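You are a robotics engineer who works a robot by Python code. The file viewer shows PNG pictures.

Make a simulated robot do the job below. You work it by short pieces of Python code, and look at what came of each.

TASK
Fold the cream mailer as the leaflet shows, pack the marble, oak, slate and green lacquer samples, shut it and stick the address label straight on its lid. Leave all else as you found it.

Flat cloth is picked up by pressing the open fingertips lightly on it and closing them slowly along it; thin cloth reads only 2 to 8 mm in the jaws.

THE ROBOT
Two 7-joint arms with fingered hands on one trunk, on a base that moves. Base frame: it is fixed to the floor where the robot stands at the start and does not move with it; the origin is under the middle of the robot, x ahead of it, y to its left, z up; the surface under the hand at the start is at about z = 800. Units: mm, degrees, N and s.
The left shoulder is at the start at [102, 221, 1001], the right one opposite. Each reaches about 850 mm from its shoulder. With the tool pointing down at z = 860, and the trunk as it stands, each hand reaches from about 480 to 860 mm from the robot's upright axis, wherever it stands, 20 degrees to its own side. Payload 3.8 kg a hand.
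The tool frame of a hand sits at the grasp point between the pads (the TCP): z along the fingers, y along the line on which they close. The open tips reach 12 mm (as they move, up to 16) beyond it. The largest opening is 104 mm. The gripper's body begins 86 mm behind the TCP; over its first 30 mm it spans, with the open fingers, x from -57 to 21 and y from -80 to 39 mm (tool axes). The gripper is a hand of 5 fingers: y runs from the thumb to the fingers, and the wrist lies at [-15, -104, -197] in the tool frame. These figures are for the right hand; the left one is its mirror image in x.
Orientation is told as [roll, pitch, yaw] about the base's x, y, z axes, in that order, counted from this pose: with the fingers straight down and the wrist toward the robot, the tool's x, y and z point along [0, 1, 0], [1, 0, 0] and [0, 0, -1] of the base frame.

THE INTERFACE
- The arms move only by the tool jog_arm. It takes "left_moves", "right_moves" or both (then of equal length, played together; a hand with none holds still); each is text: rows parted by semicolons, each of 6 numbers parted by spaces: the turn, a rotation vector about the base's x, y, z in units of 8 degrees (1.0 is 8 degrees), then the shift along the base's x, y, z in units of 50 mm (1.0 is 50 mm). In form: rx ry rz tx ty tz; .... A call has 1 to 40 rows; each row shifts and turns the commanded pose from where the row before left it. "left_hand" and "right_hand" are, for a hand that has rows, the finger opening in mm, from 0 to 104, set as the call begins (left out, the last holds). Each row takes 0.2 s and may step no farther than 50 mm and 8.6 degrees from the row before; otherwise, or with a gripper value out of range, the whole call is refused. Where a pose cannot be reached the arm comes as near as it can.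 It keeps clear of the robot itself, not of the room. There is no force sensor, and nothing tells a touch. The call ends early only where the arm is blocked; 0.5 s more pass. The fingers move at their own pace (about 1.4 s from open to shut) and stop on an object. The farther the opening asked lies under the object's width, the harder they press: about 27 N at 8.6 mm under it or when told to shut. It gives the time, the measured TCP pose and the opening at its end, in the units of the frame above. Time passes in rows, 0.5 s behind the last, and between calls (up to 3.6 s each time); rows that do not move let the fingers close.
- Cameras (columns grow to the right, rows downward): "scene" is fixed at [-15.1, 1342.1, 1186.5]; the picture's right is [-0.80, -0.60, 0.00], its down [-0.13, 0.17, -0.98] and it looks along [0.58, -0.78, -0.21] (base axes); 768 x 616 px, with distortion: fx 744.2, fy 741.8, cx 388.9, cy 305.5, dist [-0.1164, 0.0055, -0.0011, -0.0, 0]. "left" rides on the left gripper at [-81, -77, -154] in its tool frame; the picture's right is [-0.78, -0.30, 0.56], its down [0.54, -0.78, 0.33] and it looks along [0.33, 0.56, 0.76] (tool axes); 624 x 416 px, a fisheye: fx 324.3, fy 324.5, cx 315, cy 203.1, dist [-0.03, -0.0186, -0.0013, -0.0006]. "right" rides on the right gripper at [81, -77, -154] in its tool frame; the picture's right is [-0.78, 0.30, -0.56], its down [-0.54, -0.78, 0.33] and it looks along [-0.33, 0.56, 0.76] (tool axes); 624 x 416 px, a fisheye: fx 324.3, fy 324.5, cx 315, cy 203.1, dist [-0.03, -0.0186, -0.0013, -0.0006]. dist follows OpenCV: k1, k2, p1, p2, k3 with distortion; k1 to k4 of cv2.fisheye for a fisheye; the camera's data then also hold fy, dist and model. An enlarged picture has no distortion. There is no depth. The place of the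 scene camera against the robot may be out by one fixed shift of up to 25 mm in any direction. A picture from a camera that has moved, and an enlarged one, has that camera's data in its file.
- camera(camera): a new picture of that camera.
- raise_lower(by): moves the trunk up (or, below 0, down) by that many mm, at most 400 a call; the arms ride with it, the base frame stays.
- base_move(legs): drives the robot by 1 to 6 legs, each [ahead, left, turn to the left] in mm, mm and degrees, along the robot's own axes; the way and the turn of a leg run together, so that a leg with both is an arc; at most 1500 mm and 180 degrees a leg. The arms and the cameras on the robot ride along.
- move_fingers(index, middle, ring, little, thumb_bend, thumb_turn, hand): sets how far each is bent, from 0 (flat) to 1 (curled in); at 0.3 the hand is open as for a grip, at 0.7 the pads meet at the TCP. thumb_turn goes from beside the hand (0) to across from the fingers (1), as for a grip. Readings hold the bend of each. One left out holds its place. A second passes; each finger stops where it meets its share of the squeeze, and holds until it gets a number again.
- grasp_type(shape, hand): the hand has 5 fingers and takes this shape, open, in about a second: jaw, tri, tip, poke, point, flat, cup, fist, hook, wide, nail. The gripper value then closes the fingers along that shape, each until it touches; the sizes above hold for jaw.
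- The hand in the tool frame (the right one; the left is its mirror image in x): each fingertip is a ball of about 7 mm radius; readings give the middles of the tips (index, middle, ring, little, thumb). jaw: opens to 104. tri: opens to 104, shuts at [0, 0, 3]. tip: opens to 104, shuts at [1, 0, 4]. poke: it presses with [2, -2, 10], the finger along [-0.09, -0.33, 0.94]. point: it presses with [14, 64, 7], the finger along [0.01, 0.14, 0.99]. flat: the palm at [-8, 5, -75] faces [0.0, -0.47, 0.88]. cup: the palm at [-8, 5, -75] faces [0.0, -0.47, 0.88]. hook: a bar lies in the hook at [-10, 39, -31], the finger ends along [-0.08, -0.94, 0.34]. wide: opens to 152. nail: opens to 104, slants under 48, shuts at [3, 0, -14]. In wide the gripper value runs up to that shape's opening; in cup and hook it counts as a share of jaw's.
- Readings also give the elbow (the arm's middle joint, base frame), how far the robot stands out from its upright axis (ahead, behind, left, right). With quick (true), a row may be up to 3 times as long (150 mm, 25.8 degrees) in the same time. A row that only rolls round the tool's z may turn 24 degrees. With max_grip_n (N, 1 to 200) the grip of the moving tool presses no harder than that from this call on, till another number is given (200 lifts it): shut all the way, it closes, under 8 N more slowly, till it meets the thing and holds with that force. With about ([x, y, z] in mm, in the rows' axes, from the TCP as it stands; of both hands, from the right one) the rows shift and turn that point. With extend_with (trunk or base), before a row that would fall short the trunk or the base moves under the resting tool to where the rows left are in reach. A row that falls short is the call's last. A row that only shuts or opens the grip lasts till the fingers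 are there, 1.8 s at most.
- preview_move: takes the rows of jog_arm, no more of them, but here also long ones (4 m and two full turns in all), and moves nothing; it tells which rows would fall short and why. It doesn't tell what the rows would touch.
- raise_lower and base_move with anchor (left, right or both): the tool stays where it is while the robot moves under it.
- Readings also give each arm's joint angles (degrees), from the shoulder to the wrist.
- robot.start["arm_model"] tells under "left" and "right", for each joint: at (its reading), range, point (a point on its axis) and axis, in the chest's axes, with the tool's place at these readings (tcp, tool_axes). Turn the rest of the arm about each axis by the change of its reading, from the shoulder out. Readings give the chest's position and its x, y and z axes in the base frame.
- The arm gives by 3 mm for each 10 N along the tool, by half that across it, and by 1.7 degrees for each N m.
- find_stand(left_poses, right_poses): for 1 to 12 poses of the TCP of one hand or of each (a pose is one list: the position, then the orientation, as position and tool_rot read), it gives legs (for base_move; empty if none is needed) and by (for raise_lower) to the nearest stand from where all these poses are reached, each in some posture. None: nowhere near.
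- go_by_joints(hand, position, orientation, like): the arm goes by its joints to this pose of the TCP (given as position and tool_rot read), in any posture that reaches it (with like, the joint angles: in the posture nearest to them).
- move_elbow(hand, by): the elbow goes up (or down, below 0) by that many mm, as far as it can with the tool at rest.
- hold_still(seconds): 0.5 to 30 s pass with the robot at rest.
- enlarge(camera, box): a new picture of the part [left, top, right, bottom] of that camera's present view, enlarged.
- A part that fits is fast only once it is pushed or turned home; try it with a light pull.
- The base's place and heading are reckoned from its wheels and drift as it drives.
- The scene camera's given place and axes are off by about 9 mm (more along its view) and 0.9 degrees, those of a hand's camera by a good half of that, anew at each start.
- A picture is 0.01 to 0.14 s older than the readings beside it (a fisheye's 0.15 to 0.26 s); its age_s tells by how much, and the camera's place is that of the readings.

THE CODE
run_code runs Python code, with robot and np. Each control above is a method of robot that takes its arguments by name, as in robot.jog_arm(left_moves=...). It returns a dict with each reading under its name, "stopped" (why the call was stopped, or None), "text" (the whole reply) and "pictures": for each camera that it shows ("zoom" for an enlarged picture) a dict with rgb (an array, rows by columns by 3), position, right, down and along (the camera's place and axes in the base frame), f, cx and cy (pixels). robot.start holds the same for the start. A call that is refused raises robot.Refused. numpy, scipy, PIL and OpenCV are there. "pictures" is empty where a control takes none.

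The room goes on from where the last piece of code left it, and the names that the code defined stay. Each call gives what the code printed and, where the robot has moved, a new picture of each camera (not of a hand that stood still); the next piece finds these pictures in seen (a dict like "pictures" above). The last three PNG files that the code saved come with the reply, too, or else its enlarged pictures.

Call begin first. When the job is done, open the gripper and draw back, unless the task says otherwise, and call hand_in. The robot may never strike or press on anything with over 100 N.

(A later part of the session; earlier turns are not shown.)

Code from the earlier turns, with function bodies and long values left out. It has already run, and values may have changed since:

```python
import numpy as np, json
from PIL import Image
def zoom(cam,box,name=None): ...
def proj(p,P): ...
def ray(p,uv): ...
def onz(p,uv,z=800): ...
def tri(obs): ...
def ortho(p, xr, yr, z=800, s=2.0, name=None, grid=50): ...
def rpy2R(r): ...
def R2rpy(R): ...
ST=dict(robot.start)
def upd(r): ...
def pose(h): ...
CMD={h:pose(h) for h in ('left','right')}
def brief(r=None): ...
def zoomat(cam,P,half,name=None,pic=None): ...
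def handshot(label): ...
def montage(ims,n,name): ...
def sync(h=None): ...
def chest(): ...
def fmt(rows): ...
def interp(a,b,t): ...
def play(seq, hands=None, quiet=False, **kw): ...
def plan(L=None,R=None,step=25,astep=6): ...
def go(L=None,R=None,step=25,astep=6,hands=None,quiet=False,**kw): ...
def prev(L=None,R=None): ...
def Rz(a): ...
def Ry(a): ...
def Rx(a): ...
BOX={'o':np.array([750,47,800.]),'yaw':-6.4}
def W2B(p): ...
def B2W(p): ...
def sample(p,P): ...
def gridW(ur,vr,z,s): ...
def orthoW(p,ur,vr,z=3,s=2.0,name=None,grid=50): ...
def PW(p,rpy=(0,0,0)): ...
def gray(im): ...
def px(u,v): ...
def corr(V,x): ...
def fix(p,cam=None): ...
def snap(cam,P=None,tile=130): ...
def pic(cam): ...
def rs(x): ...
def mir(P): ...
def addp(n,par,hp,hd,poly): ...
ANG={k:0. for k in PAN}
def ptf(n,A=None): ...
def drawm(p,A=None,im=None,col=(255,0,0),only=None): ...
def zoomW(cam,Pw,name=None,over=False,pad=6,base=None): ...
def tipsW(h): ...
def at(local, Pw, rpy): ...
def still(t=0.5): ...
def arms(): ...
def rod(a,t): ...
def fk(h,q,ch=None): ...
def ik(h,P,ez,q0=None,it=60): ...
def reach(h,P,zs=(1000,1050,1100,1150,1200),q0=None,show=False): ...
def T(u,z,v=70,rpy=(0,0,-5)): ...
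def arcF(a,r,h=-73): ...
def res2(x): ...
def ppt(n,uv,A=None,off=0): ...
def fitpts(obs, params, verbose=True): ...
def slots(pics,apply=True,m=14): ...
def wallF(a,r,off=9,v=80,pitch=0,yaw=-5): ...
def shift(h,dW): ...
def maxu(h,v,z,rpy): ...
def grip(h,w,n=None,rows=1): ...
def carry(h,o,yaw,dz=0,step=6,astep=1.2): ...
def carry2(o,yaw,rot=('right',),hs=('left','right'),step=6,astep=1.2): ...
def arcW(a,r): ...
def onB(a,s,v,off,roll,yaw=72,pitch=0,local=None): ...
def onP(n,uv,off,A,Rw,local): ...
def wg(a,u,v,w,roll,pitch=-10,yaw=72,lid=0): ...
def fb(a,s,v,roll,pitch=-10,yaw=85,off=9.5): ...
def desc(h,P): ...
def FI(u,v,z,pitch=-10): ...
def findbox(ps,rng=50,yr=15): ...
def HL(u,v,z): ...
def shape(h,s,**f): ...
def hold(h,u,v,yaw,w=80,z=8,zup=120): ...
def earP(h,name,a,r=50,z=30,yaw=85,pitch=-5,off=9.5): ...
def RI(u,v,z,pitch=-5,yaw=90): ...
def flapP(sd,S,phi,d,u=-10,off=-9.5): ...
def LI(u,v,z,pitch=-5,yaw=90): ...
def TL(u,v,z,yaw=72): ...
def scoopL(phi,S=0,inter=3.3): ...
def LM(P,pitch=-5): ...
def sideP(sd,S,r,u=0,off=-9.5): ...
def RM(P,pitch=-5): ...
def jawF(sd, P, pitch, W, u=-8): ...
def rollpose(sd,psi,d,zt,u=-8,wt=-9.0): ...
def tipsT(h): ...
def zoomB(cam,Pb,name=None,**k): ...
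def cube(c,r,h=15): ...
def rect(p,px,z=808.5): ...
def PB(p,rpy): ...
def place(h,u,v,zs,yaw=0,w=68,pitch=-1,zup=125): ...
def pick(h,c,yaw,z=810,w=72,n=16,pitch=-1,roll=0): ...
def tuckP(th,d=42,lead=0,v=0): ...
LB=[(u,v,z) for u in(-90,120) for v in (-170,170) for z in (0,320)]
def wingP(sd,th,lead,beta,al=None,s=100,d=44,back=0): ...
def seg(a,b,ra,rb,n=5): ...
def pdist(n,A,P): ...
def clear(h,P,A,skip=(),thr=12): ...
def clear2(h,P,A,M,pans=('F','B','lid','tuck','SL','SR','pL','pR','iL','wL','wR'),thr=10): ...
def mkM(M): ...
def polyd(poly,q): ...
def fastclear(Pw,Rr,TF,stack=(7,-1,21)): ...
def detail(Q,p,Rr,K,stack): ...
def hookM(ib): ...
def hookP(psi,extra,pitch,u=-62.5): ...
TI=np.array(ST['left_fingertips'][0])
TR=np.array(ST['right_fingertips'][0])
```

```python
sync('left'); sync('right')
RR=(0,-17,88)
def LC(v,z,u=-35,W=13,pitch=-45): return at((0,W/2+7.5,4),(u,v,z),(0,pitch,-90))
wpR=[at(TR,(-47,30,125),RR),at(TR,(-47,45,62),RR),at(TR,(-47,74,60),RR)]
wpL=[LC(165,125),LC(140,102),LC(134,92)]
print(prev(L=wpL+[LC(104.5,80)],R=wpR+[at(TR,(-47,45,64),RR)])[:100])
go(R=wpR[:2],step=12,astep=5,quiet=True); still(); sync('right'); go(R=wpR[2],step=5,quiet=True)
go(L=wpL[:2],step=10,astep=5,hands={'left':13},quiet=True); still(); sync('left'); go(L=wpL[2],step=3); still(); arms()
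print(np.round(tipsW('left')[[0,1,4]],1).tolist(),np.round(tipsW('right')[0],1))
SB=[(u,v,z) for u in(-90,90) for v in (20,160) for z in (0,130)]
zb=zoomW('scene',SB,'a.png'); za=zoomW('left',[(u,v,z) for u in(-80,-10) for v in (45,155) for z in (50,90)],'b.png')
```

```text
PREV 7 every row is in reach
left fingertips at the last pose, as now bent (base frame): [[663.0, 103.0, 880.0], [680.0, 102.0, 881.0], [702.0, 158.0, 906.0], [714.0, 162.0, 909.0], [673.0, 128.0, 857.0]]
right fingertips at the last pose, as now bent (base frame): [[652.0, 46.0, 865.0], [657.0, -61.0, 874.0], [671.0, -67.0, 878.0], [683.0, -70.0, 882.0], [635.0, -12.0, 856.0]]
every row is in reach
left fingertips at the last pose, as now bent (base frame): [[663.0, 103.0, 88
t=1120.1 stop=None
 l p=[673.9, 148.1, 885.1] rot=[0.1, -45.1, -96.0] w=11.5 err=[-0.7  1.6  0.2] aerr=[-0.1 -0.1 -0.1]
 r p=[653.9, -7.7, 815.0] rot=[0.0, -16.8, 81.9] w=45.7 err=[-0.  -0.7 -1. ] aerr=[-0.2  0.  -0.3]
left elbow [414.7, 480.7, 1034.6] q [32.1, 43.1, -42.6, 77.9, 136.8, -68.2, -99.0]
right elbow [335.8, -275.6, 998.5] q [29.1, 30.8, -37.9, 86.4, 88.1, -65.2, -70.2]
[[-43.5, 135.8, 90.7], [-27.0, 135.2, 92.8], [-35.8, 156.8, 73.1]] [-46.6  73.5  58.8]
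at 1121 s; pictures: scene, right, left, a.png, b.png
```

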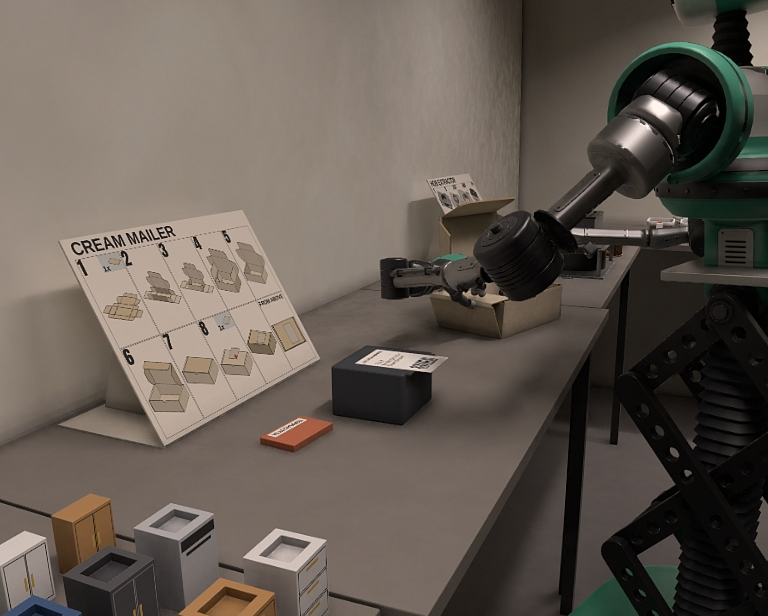

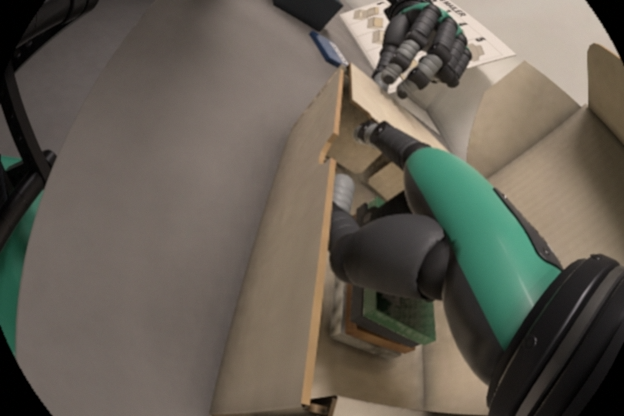

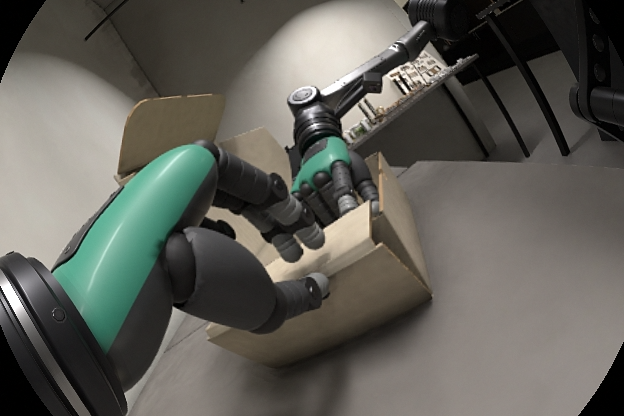

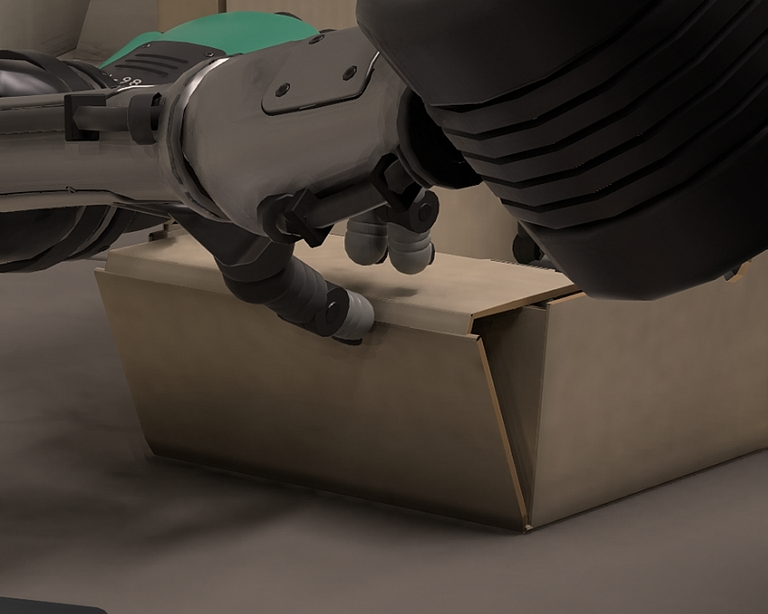

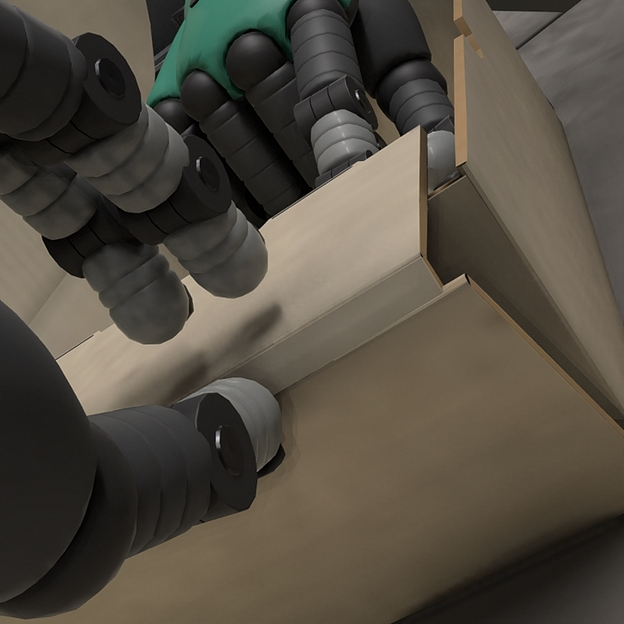

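```python
sync('left'); sync('right')
Ls=[LC(130,86.5),LC(122,87.5),LC(113,88),LC(104.5,88)]
Rs=[at(TR,(-47,73,61),RR),at(TR,(-47,65,62),RR),at(TR,(-47,56,63),RR),at(TR,(-47,47,64),RR)]
go(L=Ls,R=Rs,step=3,astep=3); still()
print(np.round(tipsW('left')[[0,1,4]],1).tolist(),np.round(tipsW('right')[0],1),ST['right_fingertips'][0])
zb=zoomW('scene',SB,'a.png',over=True); za=zoomW('left',[(u,v,z) for u in(-80,-10) for v in (35,125) for z in (50,90)],'b.png')
```

```text
t=1123.8 stop=None
 l p=[673.6, 117.3, 882.7] rot=[0.2, -45.2, -95.6] w=15.2 err=[2.  0.1 1.8] aerr=[-0.2 -0.1  0.4]
 r p=[651.8, -33.4, 818.0] rot=[-0.1, -17.1, 82.2] w=48.3 err=[ 0.6  0.4 -2. ] aerr=[ 0.1 -0.1  0. ]
[[-41.5, 106.9, 89.1], [-23.8, 106.1, 90.3], [-33.7, 125.1, 71.5]] [-47.   48.7  65.7] [12.3, 93.8, -20.9]
at 1124 s; pictures: scene, right, left, a.png, b.png
```

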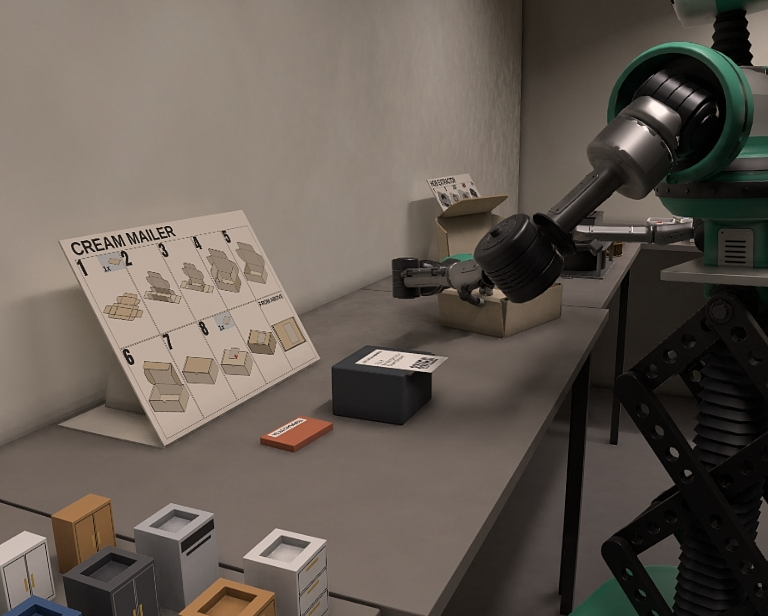

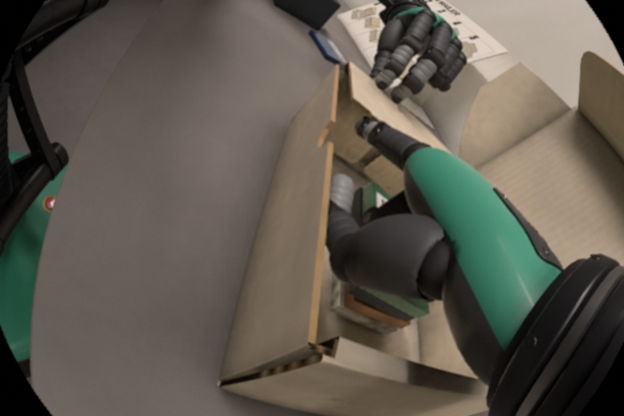

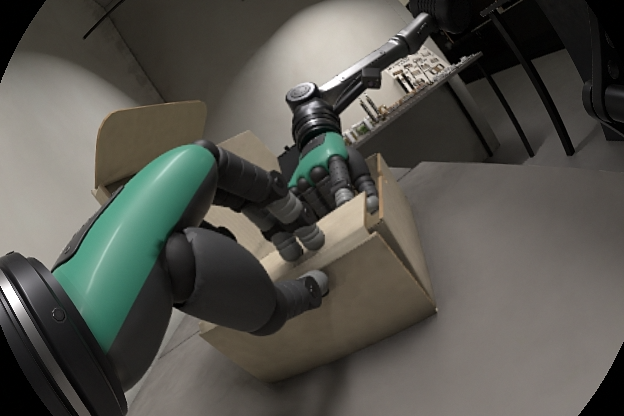

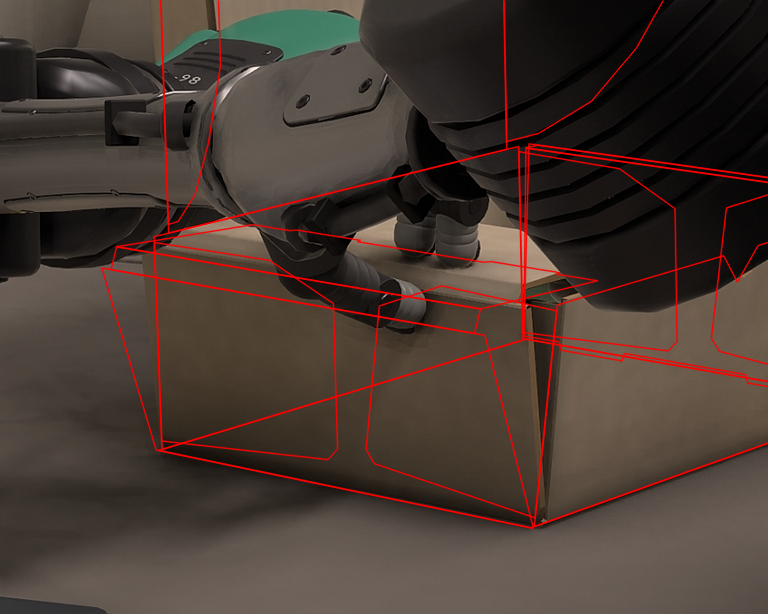

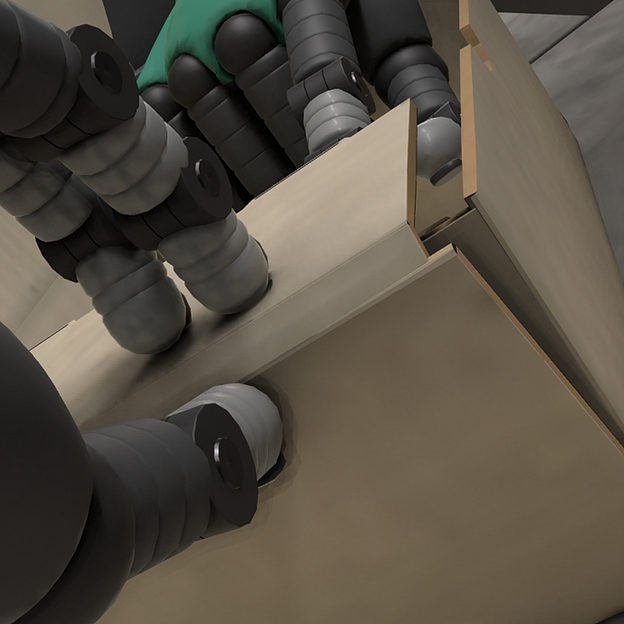

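```python
for v,z in ((101,85),(99,81),(98,77)):
    go(L=LC(v,z),R=at(TR,(-47,42,60),RR),step=2,astep=3,quiet=True); still()
    print(z,np.round(tipsW('left')[[0,1,4]],1).tolist(),np.round(pose('left')[0]-CMD['left'][0],1),np.round(tipsW('right')[0],1))
zb=zoomW('scene',SB,'a.png',over=False); za=zoomW('left',[(u,v,z) for u in(-80,-10) for v in (35,125) for z in (50,90)],'b.png')
```

```text
85 [[-42.8, 103.9, 88.8], [-27.1, 102.8, 90.0], [-35.1, 121.5, 71.5]] [0.6 0.5 4.5] [-50.3  44.1  69. ]
81 [[-43.5, 99.7, 89.2], [-25.6, 98.2, 91.0], [-34.6, 118.3, 73.0]] [0.5 0.1 7.9] [-53.6  44.5  67.8]
77 [[-44.3, 97.7, 88.4], [-26.2, 96.2, 90.2], [-34.7, 117.3, 71.2]] [ 0.9  0.5 10. ] [-54.   44.2  67.7]
at 1129 s; pictures: scene, right, left, a.png, b.png
```

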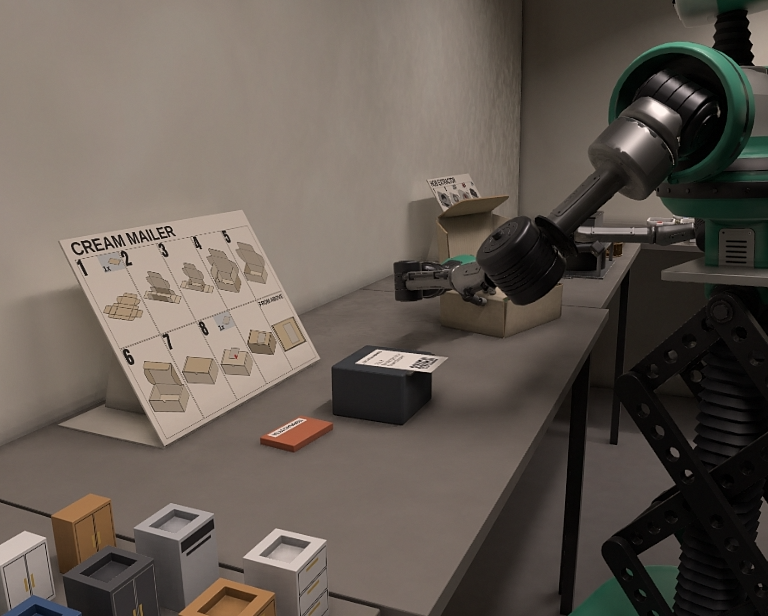

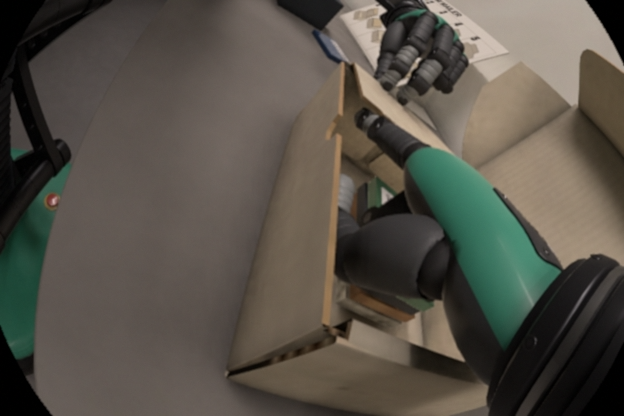

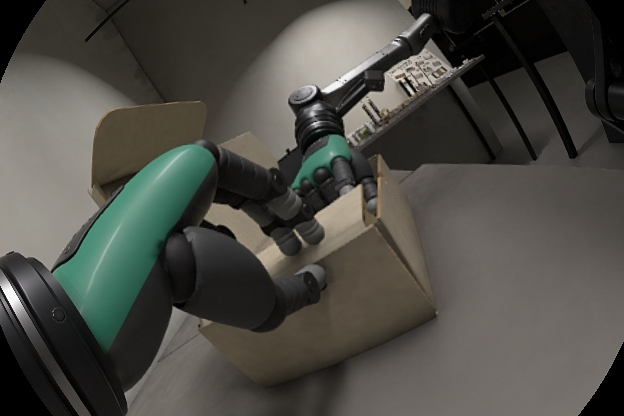

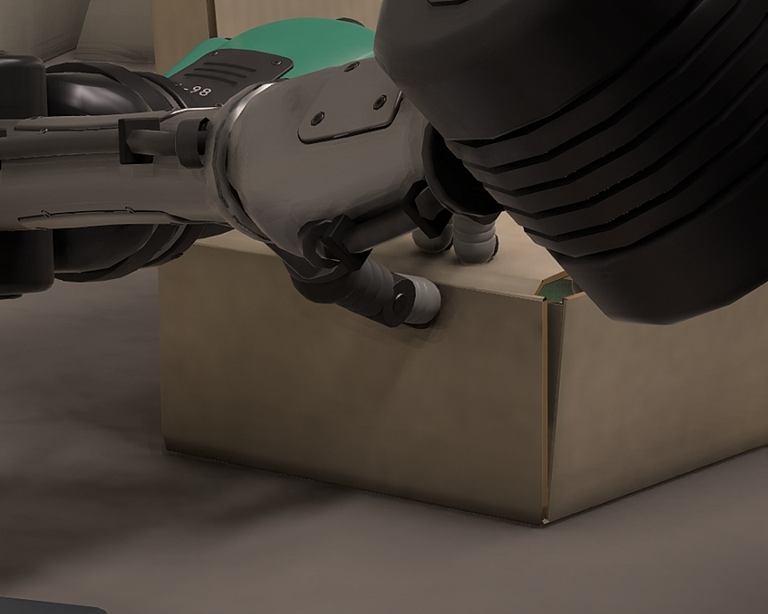

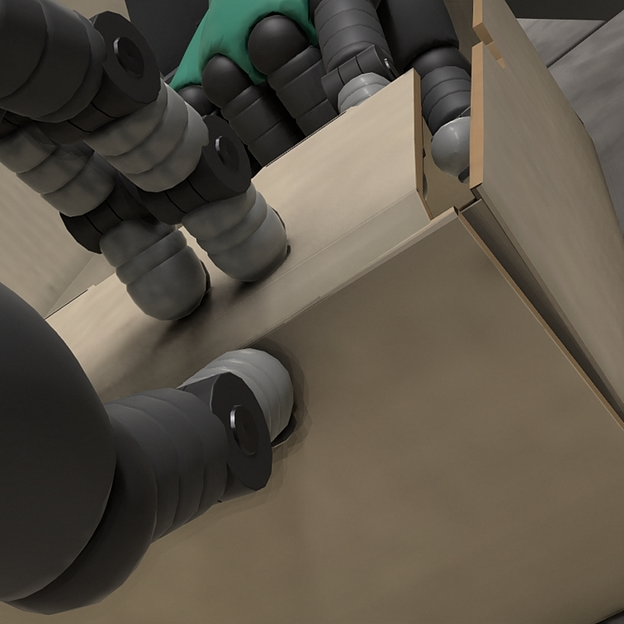

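```python
brief(); print(ST['right_fingertips'])
go(L=LC(99,84),step=2,quiet=True); still()
Image.fromarray(drawm(snap('right'))).save('a.png')
zb=zoomW('scene',LB,'b.png',over=True)
za=zoomW('left',[(u,v,z) for u in(-80,60) for v in (-120,0) for z in (50,140)],'c.png')
```

```text
t=1129.2 stop=None
 l p=[671.8, 111.2, 879.9] rot=[0.7, -46.1, -95.9] w=16.4 err=[ 0.9  0.5 10. ] aerr=[-1.1 -0.4  0.4]
 r p=[650.9, -40.5, 815.7] rot=[-0.4, -17.2, 82.3] w=50.4 err=[ 0.3 -1.7 -0.3] aerr=[ 0.1 -0.4  0. ]
[[17.1, 97.0, -24.5], [-10.4, -7.1, -58.1], [-24.9, -9.6, -62.4], [-37.3, -10.2, -66.7], [18.3, 31.5, -26.8]]
at 1132 s; pictures: scene, right, left, a.png, b.png, c.png
```

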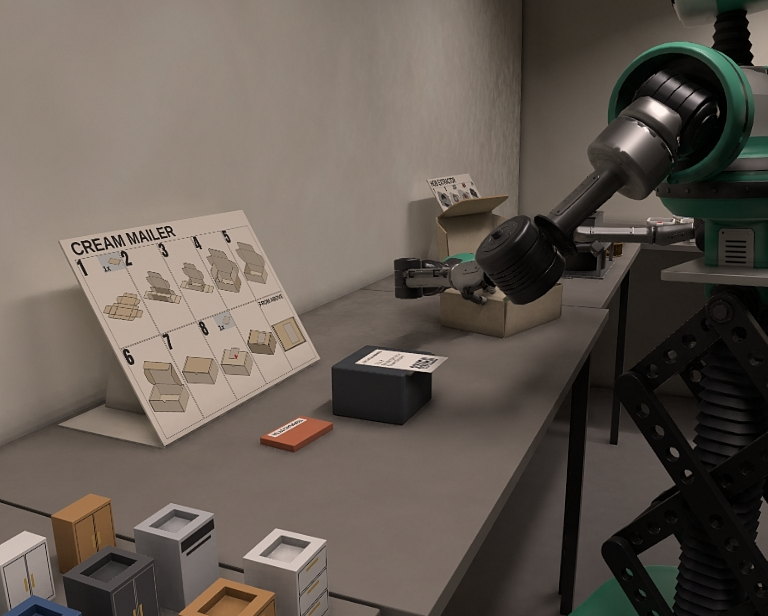

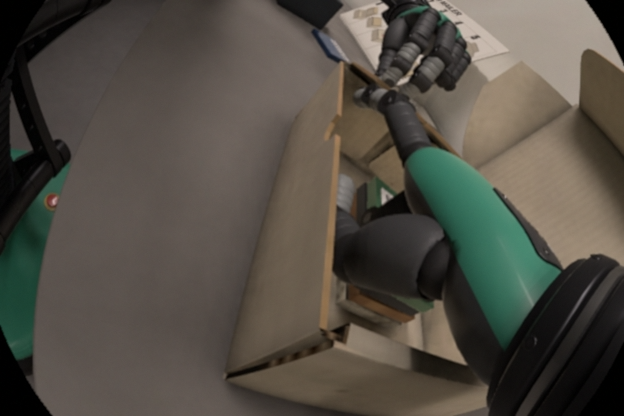

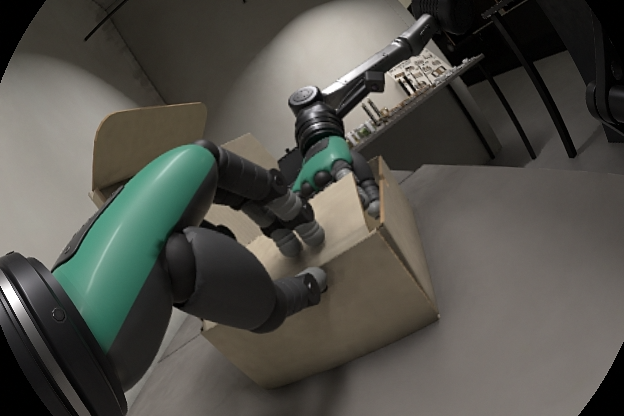

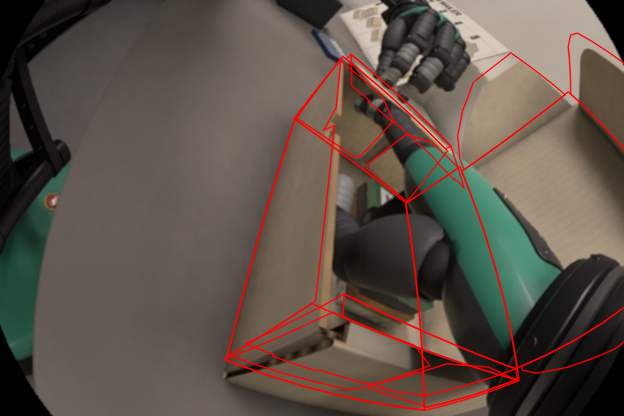

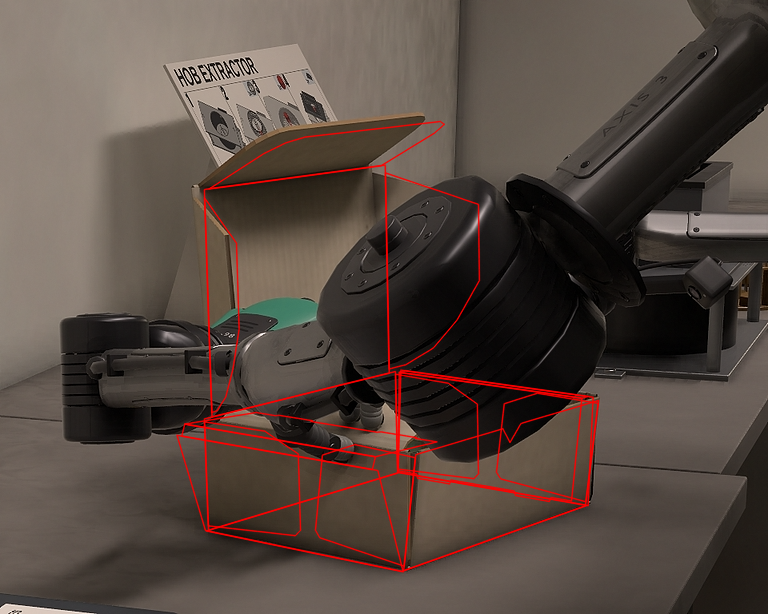

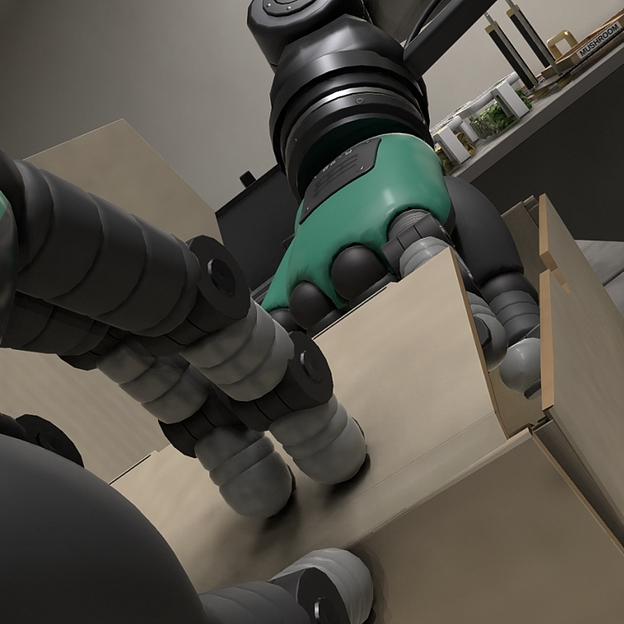

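```python
print(ST['right_fingertips'][0],ST['right_bend']); sync('right')
go(R=[at(TR,(-47,15,62),RR)],step=4,quiet=True); still(); print(ST['right_fingertips'][0],ST['right_bend'])
go(R=[at(TR,(-50,-20,110),RR),at(TR,(-50,-60,140),(0,-10,80))],step=10,quiet=True); still(); brief()
za=zoomW('left',[(u,v,z) for u in(-80,-10) for v in (35,125) for z in (50,90)],'a.png')
zr=zoomW('right',[(u,v,z) for u in(-80,80) for v in (35,125) for z in (20,110)],'b.png')
```

```text
[23.5, 98.3, -31.4] [0.0, 1.0, 1.0, 1.0, 0.99, 0.87]
[35.1, 93.5, -40.1] [0.0, 1.0, 1.0, 1.0, 1.0, 0.87]
t=1138.1 stop=None
 l p=[671.9, 109.5, 878.8] rot=[0.3, -45.3, -95.7] w=14.3 err=[ 0.8 -2.2  1.9] aerr=[-0.3 -0.2  0.4]
 r p=[622.9, -142.5, 907.2] rot=[0.2, -10.2, 74.3] w=51.4 err=[-1.6  1.1  0.9] aerr=[0.2 0.1 0.2]
at 1138 s; pictures: scene, right, left, a.png, b.png
```

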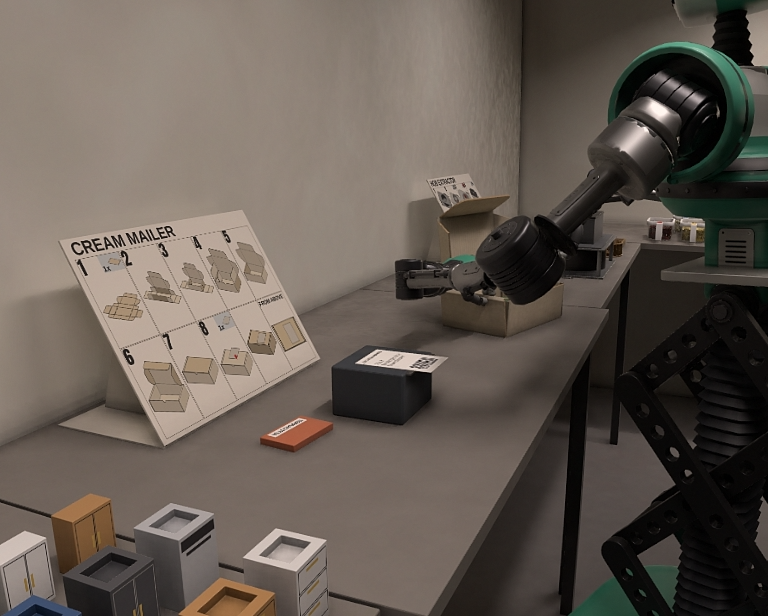

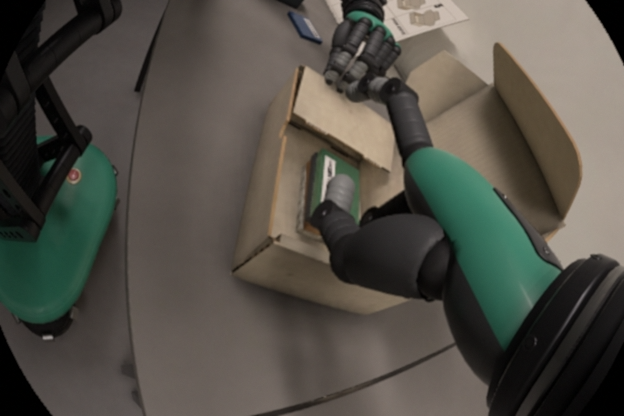

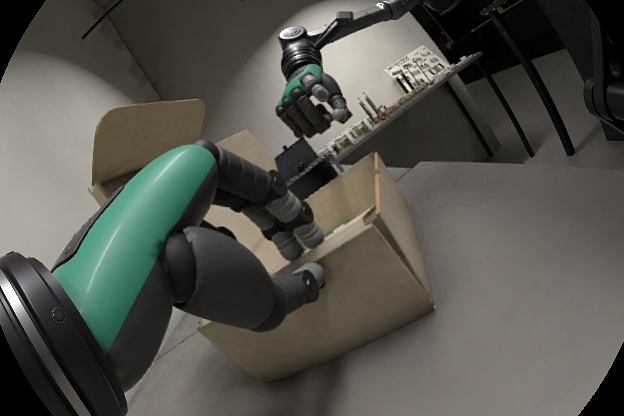

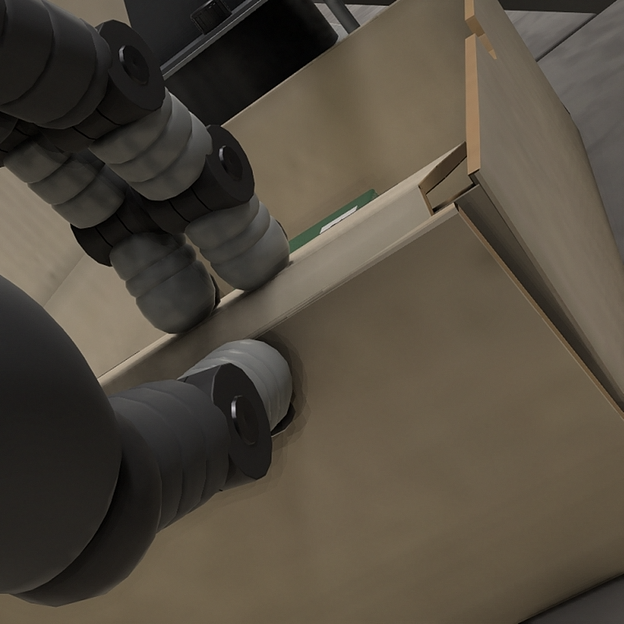

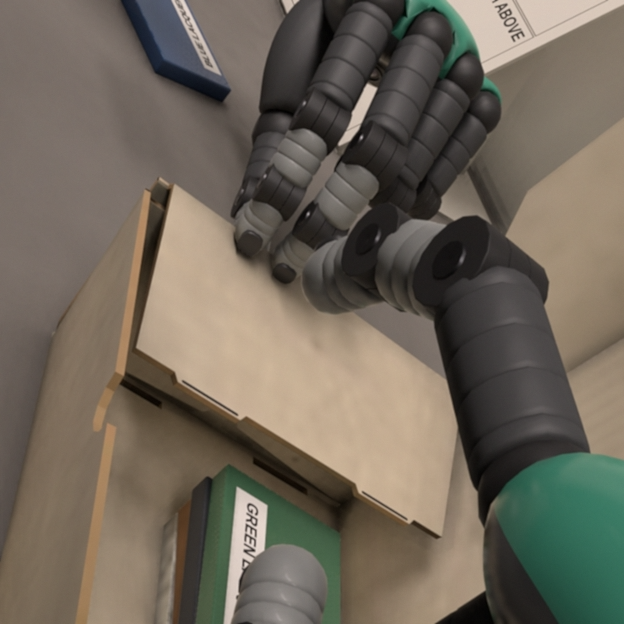

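```python
pl=snap('left'); pr=snap('right')
ANG.update(SL=90,pL=62,iL=50)
obs=[(pl,(434,308),'floor',(-78,113.5),-1.5),(pl,(377,153),'F',(-152,-111)),(pr,(234,270),'floor',(-78,-113.5),-1.5),(pr,(272,238),'F',(-152,-111)),
     (za,(473,177),'F',(-152,111)),(za,(457,207),'SL',(-78,189)),(za,(420,188),'pL',(-74,197)),(za,(433,212),'pL',(-74,189)),
     (zr,(147,192),'F',(-152,111)),(zr,(174,186),'pL',(-74,197)),(zr,(137,348),'iL',(-71,269)),(zr,(441,536),'iL',(71,269)),(zr,(161,181),'SL',(-78,189))]
fitpts(obs,['F','SL','pL','iL','pose']); print(BOX,np.round(ppt('pL',(-35,197)),1),np.round(tipsW('left')[[0,1,4]],1).tolist())
shape('right','jaw'); grip('right',70)
Image.fromarray(drawm(za)).save('a.png')
```

```text
{'F': 86.1, 'SL': 84.5, 'pL': 64.3, 'iL': 45.3} pose [  2.6 -10.4   1.3] res [2.6 2.2 4.  1.6 0.4 0.9 0.8 1.3 1.2 0.5 0.3 0.2 0.8]
{'o': array([696.04179413, -13.59459394, 800.        ]), 'yaw': np.float64(-4.578222645640189)} [-35.  113.4  81.3] [[-42.5, 108.1, 85.7], [-25.9, 107.3, 86.9], [-34.1, 126.6, 72.3]]
right jaw [[5.6, 58.7, 1.9], [-11.4, 59.1, 3.8], [-28.0, 58.8, 0.2], [-42.2, 57.6, -18.4], [-0.6, -58.7, 1.8]]
grip right 68.9 None
at 1142 s; pictures: scene, right, a.png
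```

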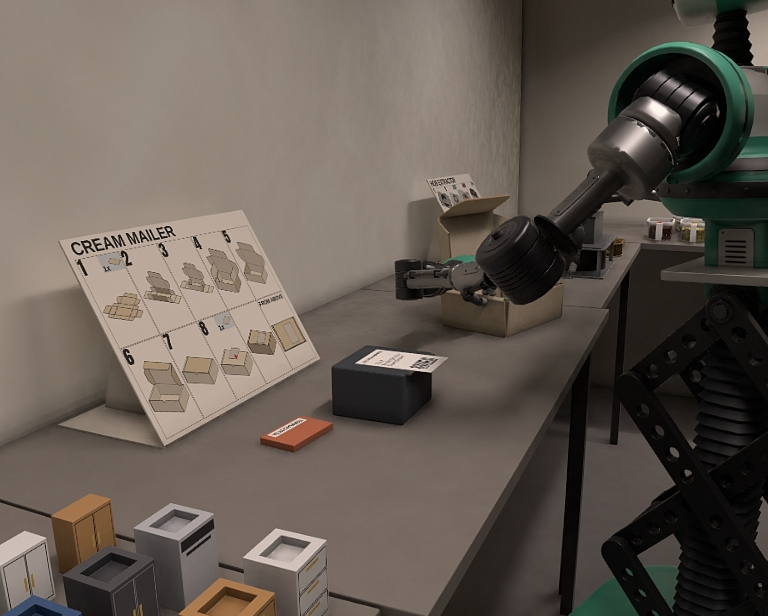

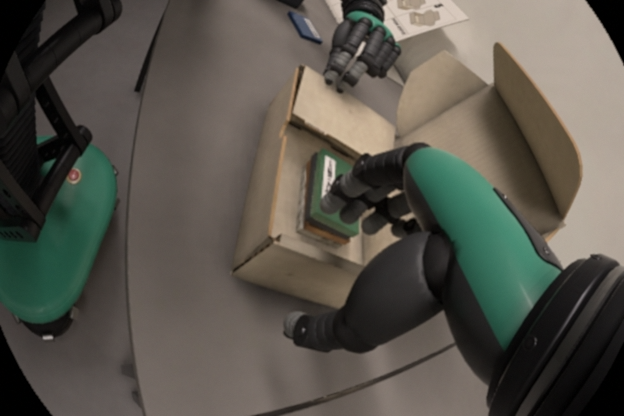

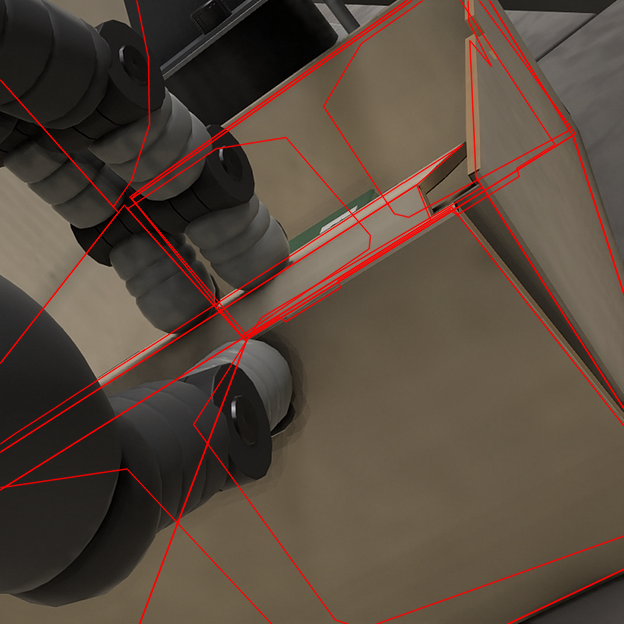

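```python
sync('left')
for v,z in ((105,83),(103,79),(101,76)):
    go(L=LC(v,z),step=1.5,astep=3,quiet=True); still()
    print(z,np.round(tipsW('left')[[0,1,4]],1).tolist(),np.round(pose('left')[0]-CMD['left'][0],1))
za=zoomW('left',[(u,v,z) for u in(-80,-10) for v in (60,125) for z in (50,90)],'a.png')
zr=zoomW('right',[(u,v,z) for u in(-80,80) for v in (35,125) for z in (20,110)],'b.png')
```

```text
83 [[-43.8, 105.1, 83.8], [-25.5, 104.7, 84.9], [-33.8, 125.0, 67.3]] [0.4 0.4 0.9]
79 [[-44.0, 102.1, 83.2], [-26.0, 102.0, 83.7], [-34.1, 123.0, 65.5]] [0.9 0.1 3.5]
76 [[-43.1, 99.8, 79.9], [-26.0, 99.0, 79.9], [-35.0, 120.3, 62.8]] [ 0.1 -0.5  3.4]
at 1147 s; pictures: scene, left, a.png, b.png
```

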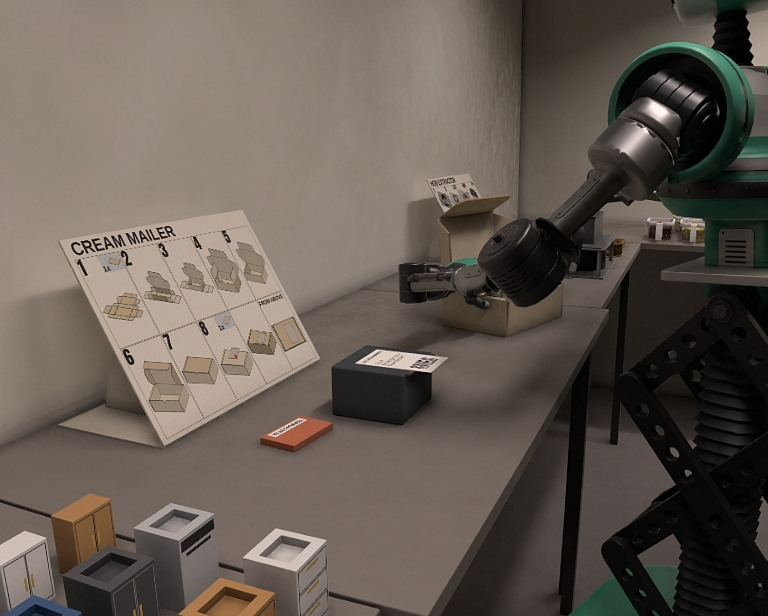

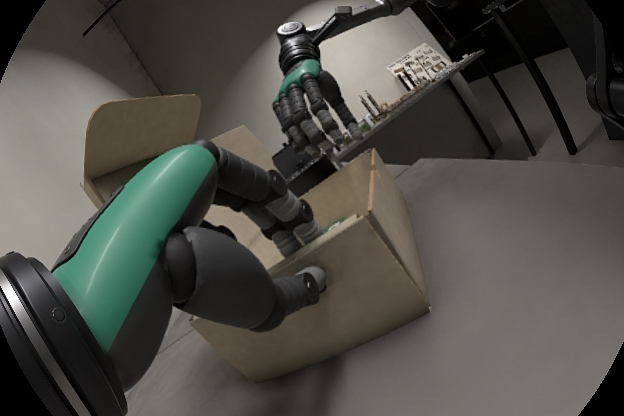

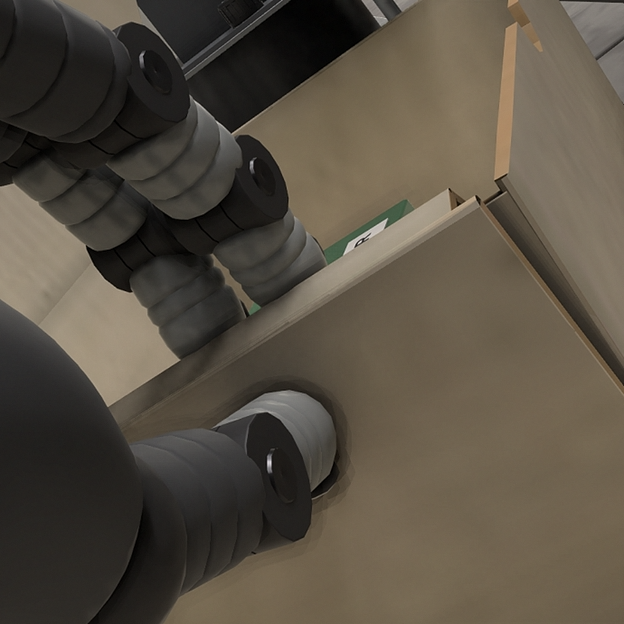

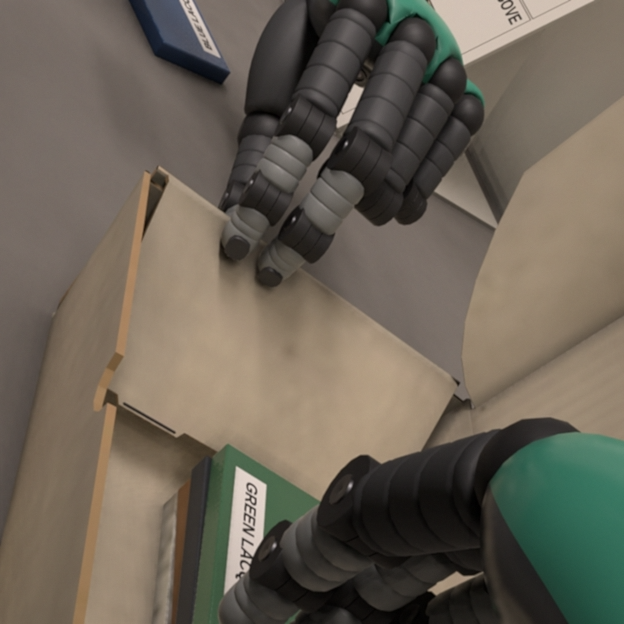

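```python
for v,z in ((100.5,72.5),(100.5,69)):
    go(L=LC(v,z),step=1.5,astep=3,quiet=True); still()
    print(z,np.round(tipsW('left')[[0,1,4]],1).tolist(),np.round(pose('left')[0]-CMD['left'][0],1))
za=zoomW('left',[(u,v,z) for u in(-80,-10) for v in (60,125) for z in (50,90)],'a.png')
zr=zoomW('right',[(u,v,z) for u in(-80,80) for v in (35,125) for z in (0,110)],'b.png')
zb=zoomW('scene',[(u,v,z) for u in(-85,-60) for v in (95,120) for z in (60,85)],'c.png',over=False)
```

```text
72.5 [[-43.1, 98.9, 78.8], [-25.3, 98.1, 78.4], [-34.5, 119.2, 61.1]] [ 0.6 -0.5  4.7]
69 [[-43.7, 98.2, 75.4], [-26.5, 97.5, 76.9], [-35.3, 119.2, 58.8]] [-0.2  0.   5.3]
at 1151 s; pictures: scene, left, a.png, b.png, c.png
```

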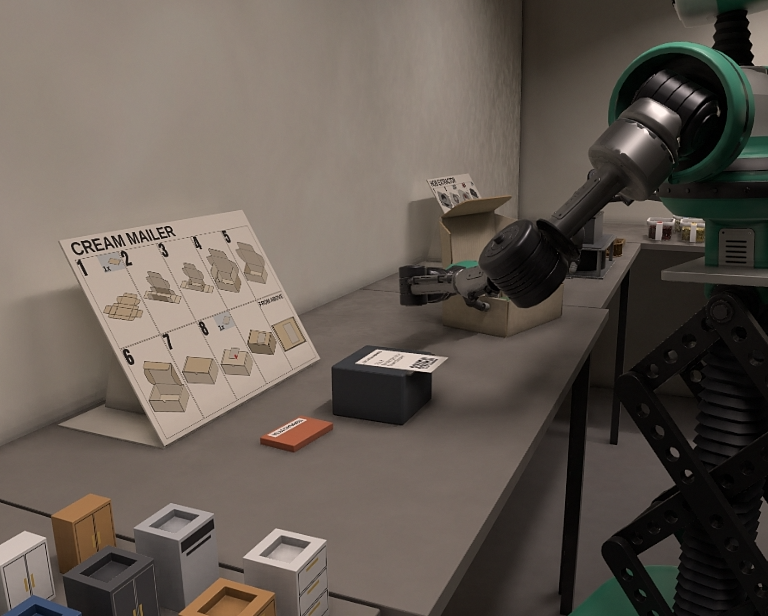

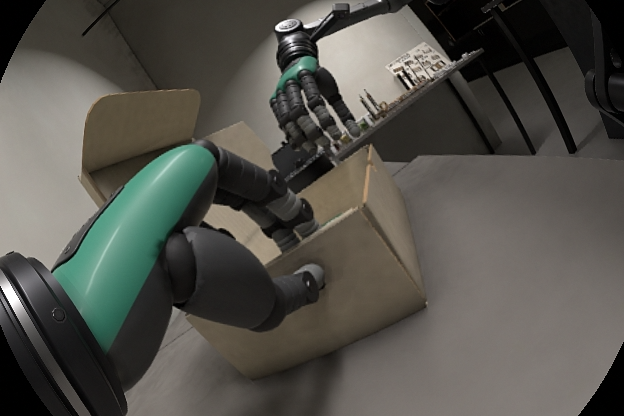

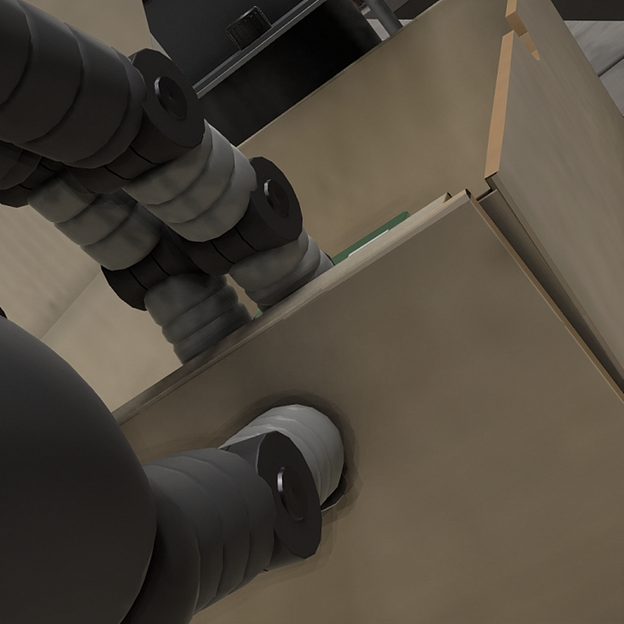

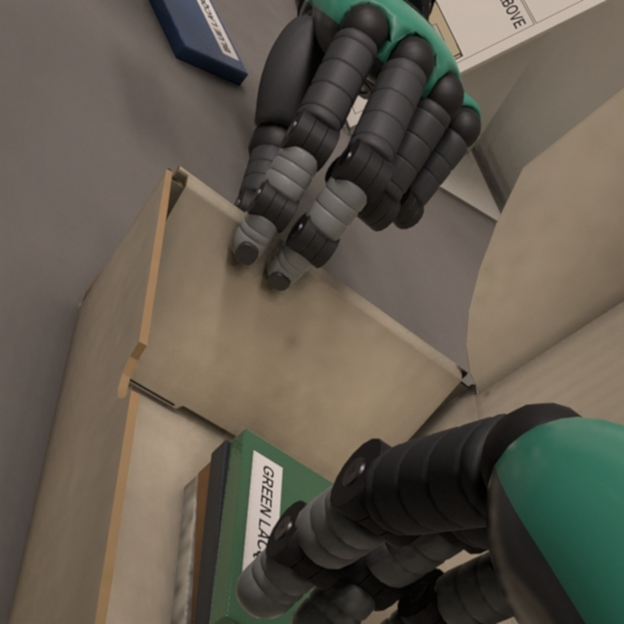

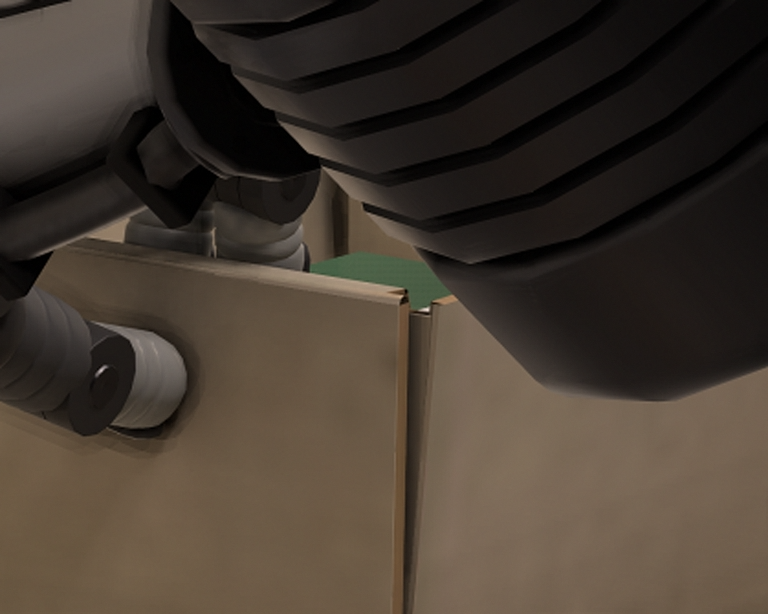

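```python
go(L=LC(101,66.5),step=1.5,quiet=True); still(); print(np.round(tipsW('left')[[0,1,4]],1).tolist(),np.round(pose('left')[0]-CMD['left'][0],1))
sync('left')
for x in ((64,14,56),(64,22,52),(65,30,48),(66,38,43),(72,44,38),(80,45,36)):
    P,W,pt=rollpose('L',*x,u=-33); go(L=P,step=4,astep=3.5,hands={'left':float(W)},quiet=True); print(x,round(W),round(pt),np.round(pose('left')[0]-CMD['left'][0],1),ST['left_grip_width'])
still(); arms()
zr=zoomW('right',[(u,v,z) for u in(-80,80) for v in (75,125) for z in (0,90)],'b.png')
zb=zoomW('scene',[(u,v,z) for u in(-90,90) for v in (90,125) for z in (0,90)],'c.png',over=True)
```

```text
[[-42.9, 98.8, 74.8], [-25.4, 99.6, 74.4], [-34.9, 119.5, 59.9]] [0.8 0.9 6.7]
(64, 14, 56) 19 -25 [-1.5 -0.7 -7. ] 17.6
(64, 22, 52) 21 -18 [-1.1  1.  -6.9] 23.2
(65, 30, 48) 23 -12 [-0.9 -1.1 -6.9] 25.7
(66, 38, 43) 26 -7 [-1.4  1.3 -6.8] 27.8
(72, 44, 38) 24 -2 [ 0.3 -1.6 -2.1] 24.4
(80, 45, 36) 19 1 [-1.  -3.1 -0.6] 22.8
left elbow [495.4, 447.4, 1087.6] q [58.4, 38.8, -73.6, 91.6, 87.9, -56.4, -46.7]
right elbow [283.3, -364.5, 1056.8] q [24.2, 53.7, -25.1, 103.4, 96.5, -70.4, -59.6]
at 1159 s; pictures: scene, left, b.png, c.png
```

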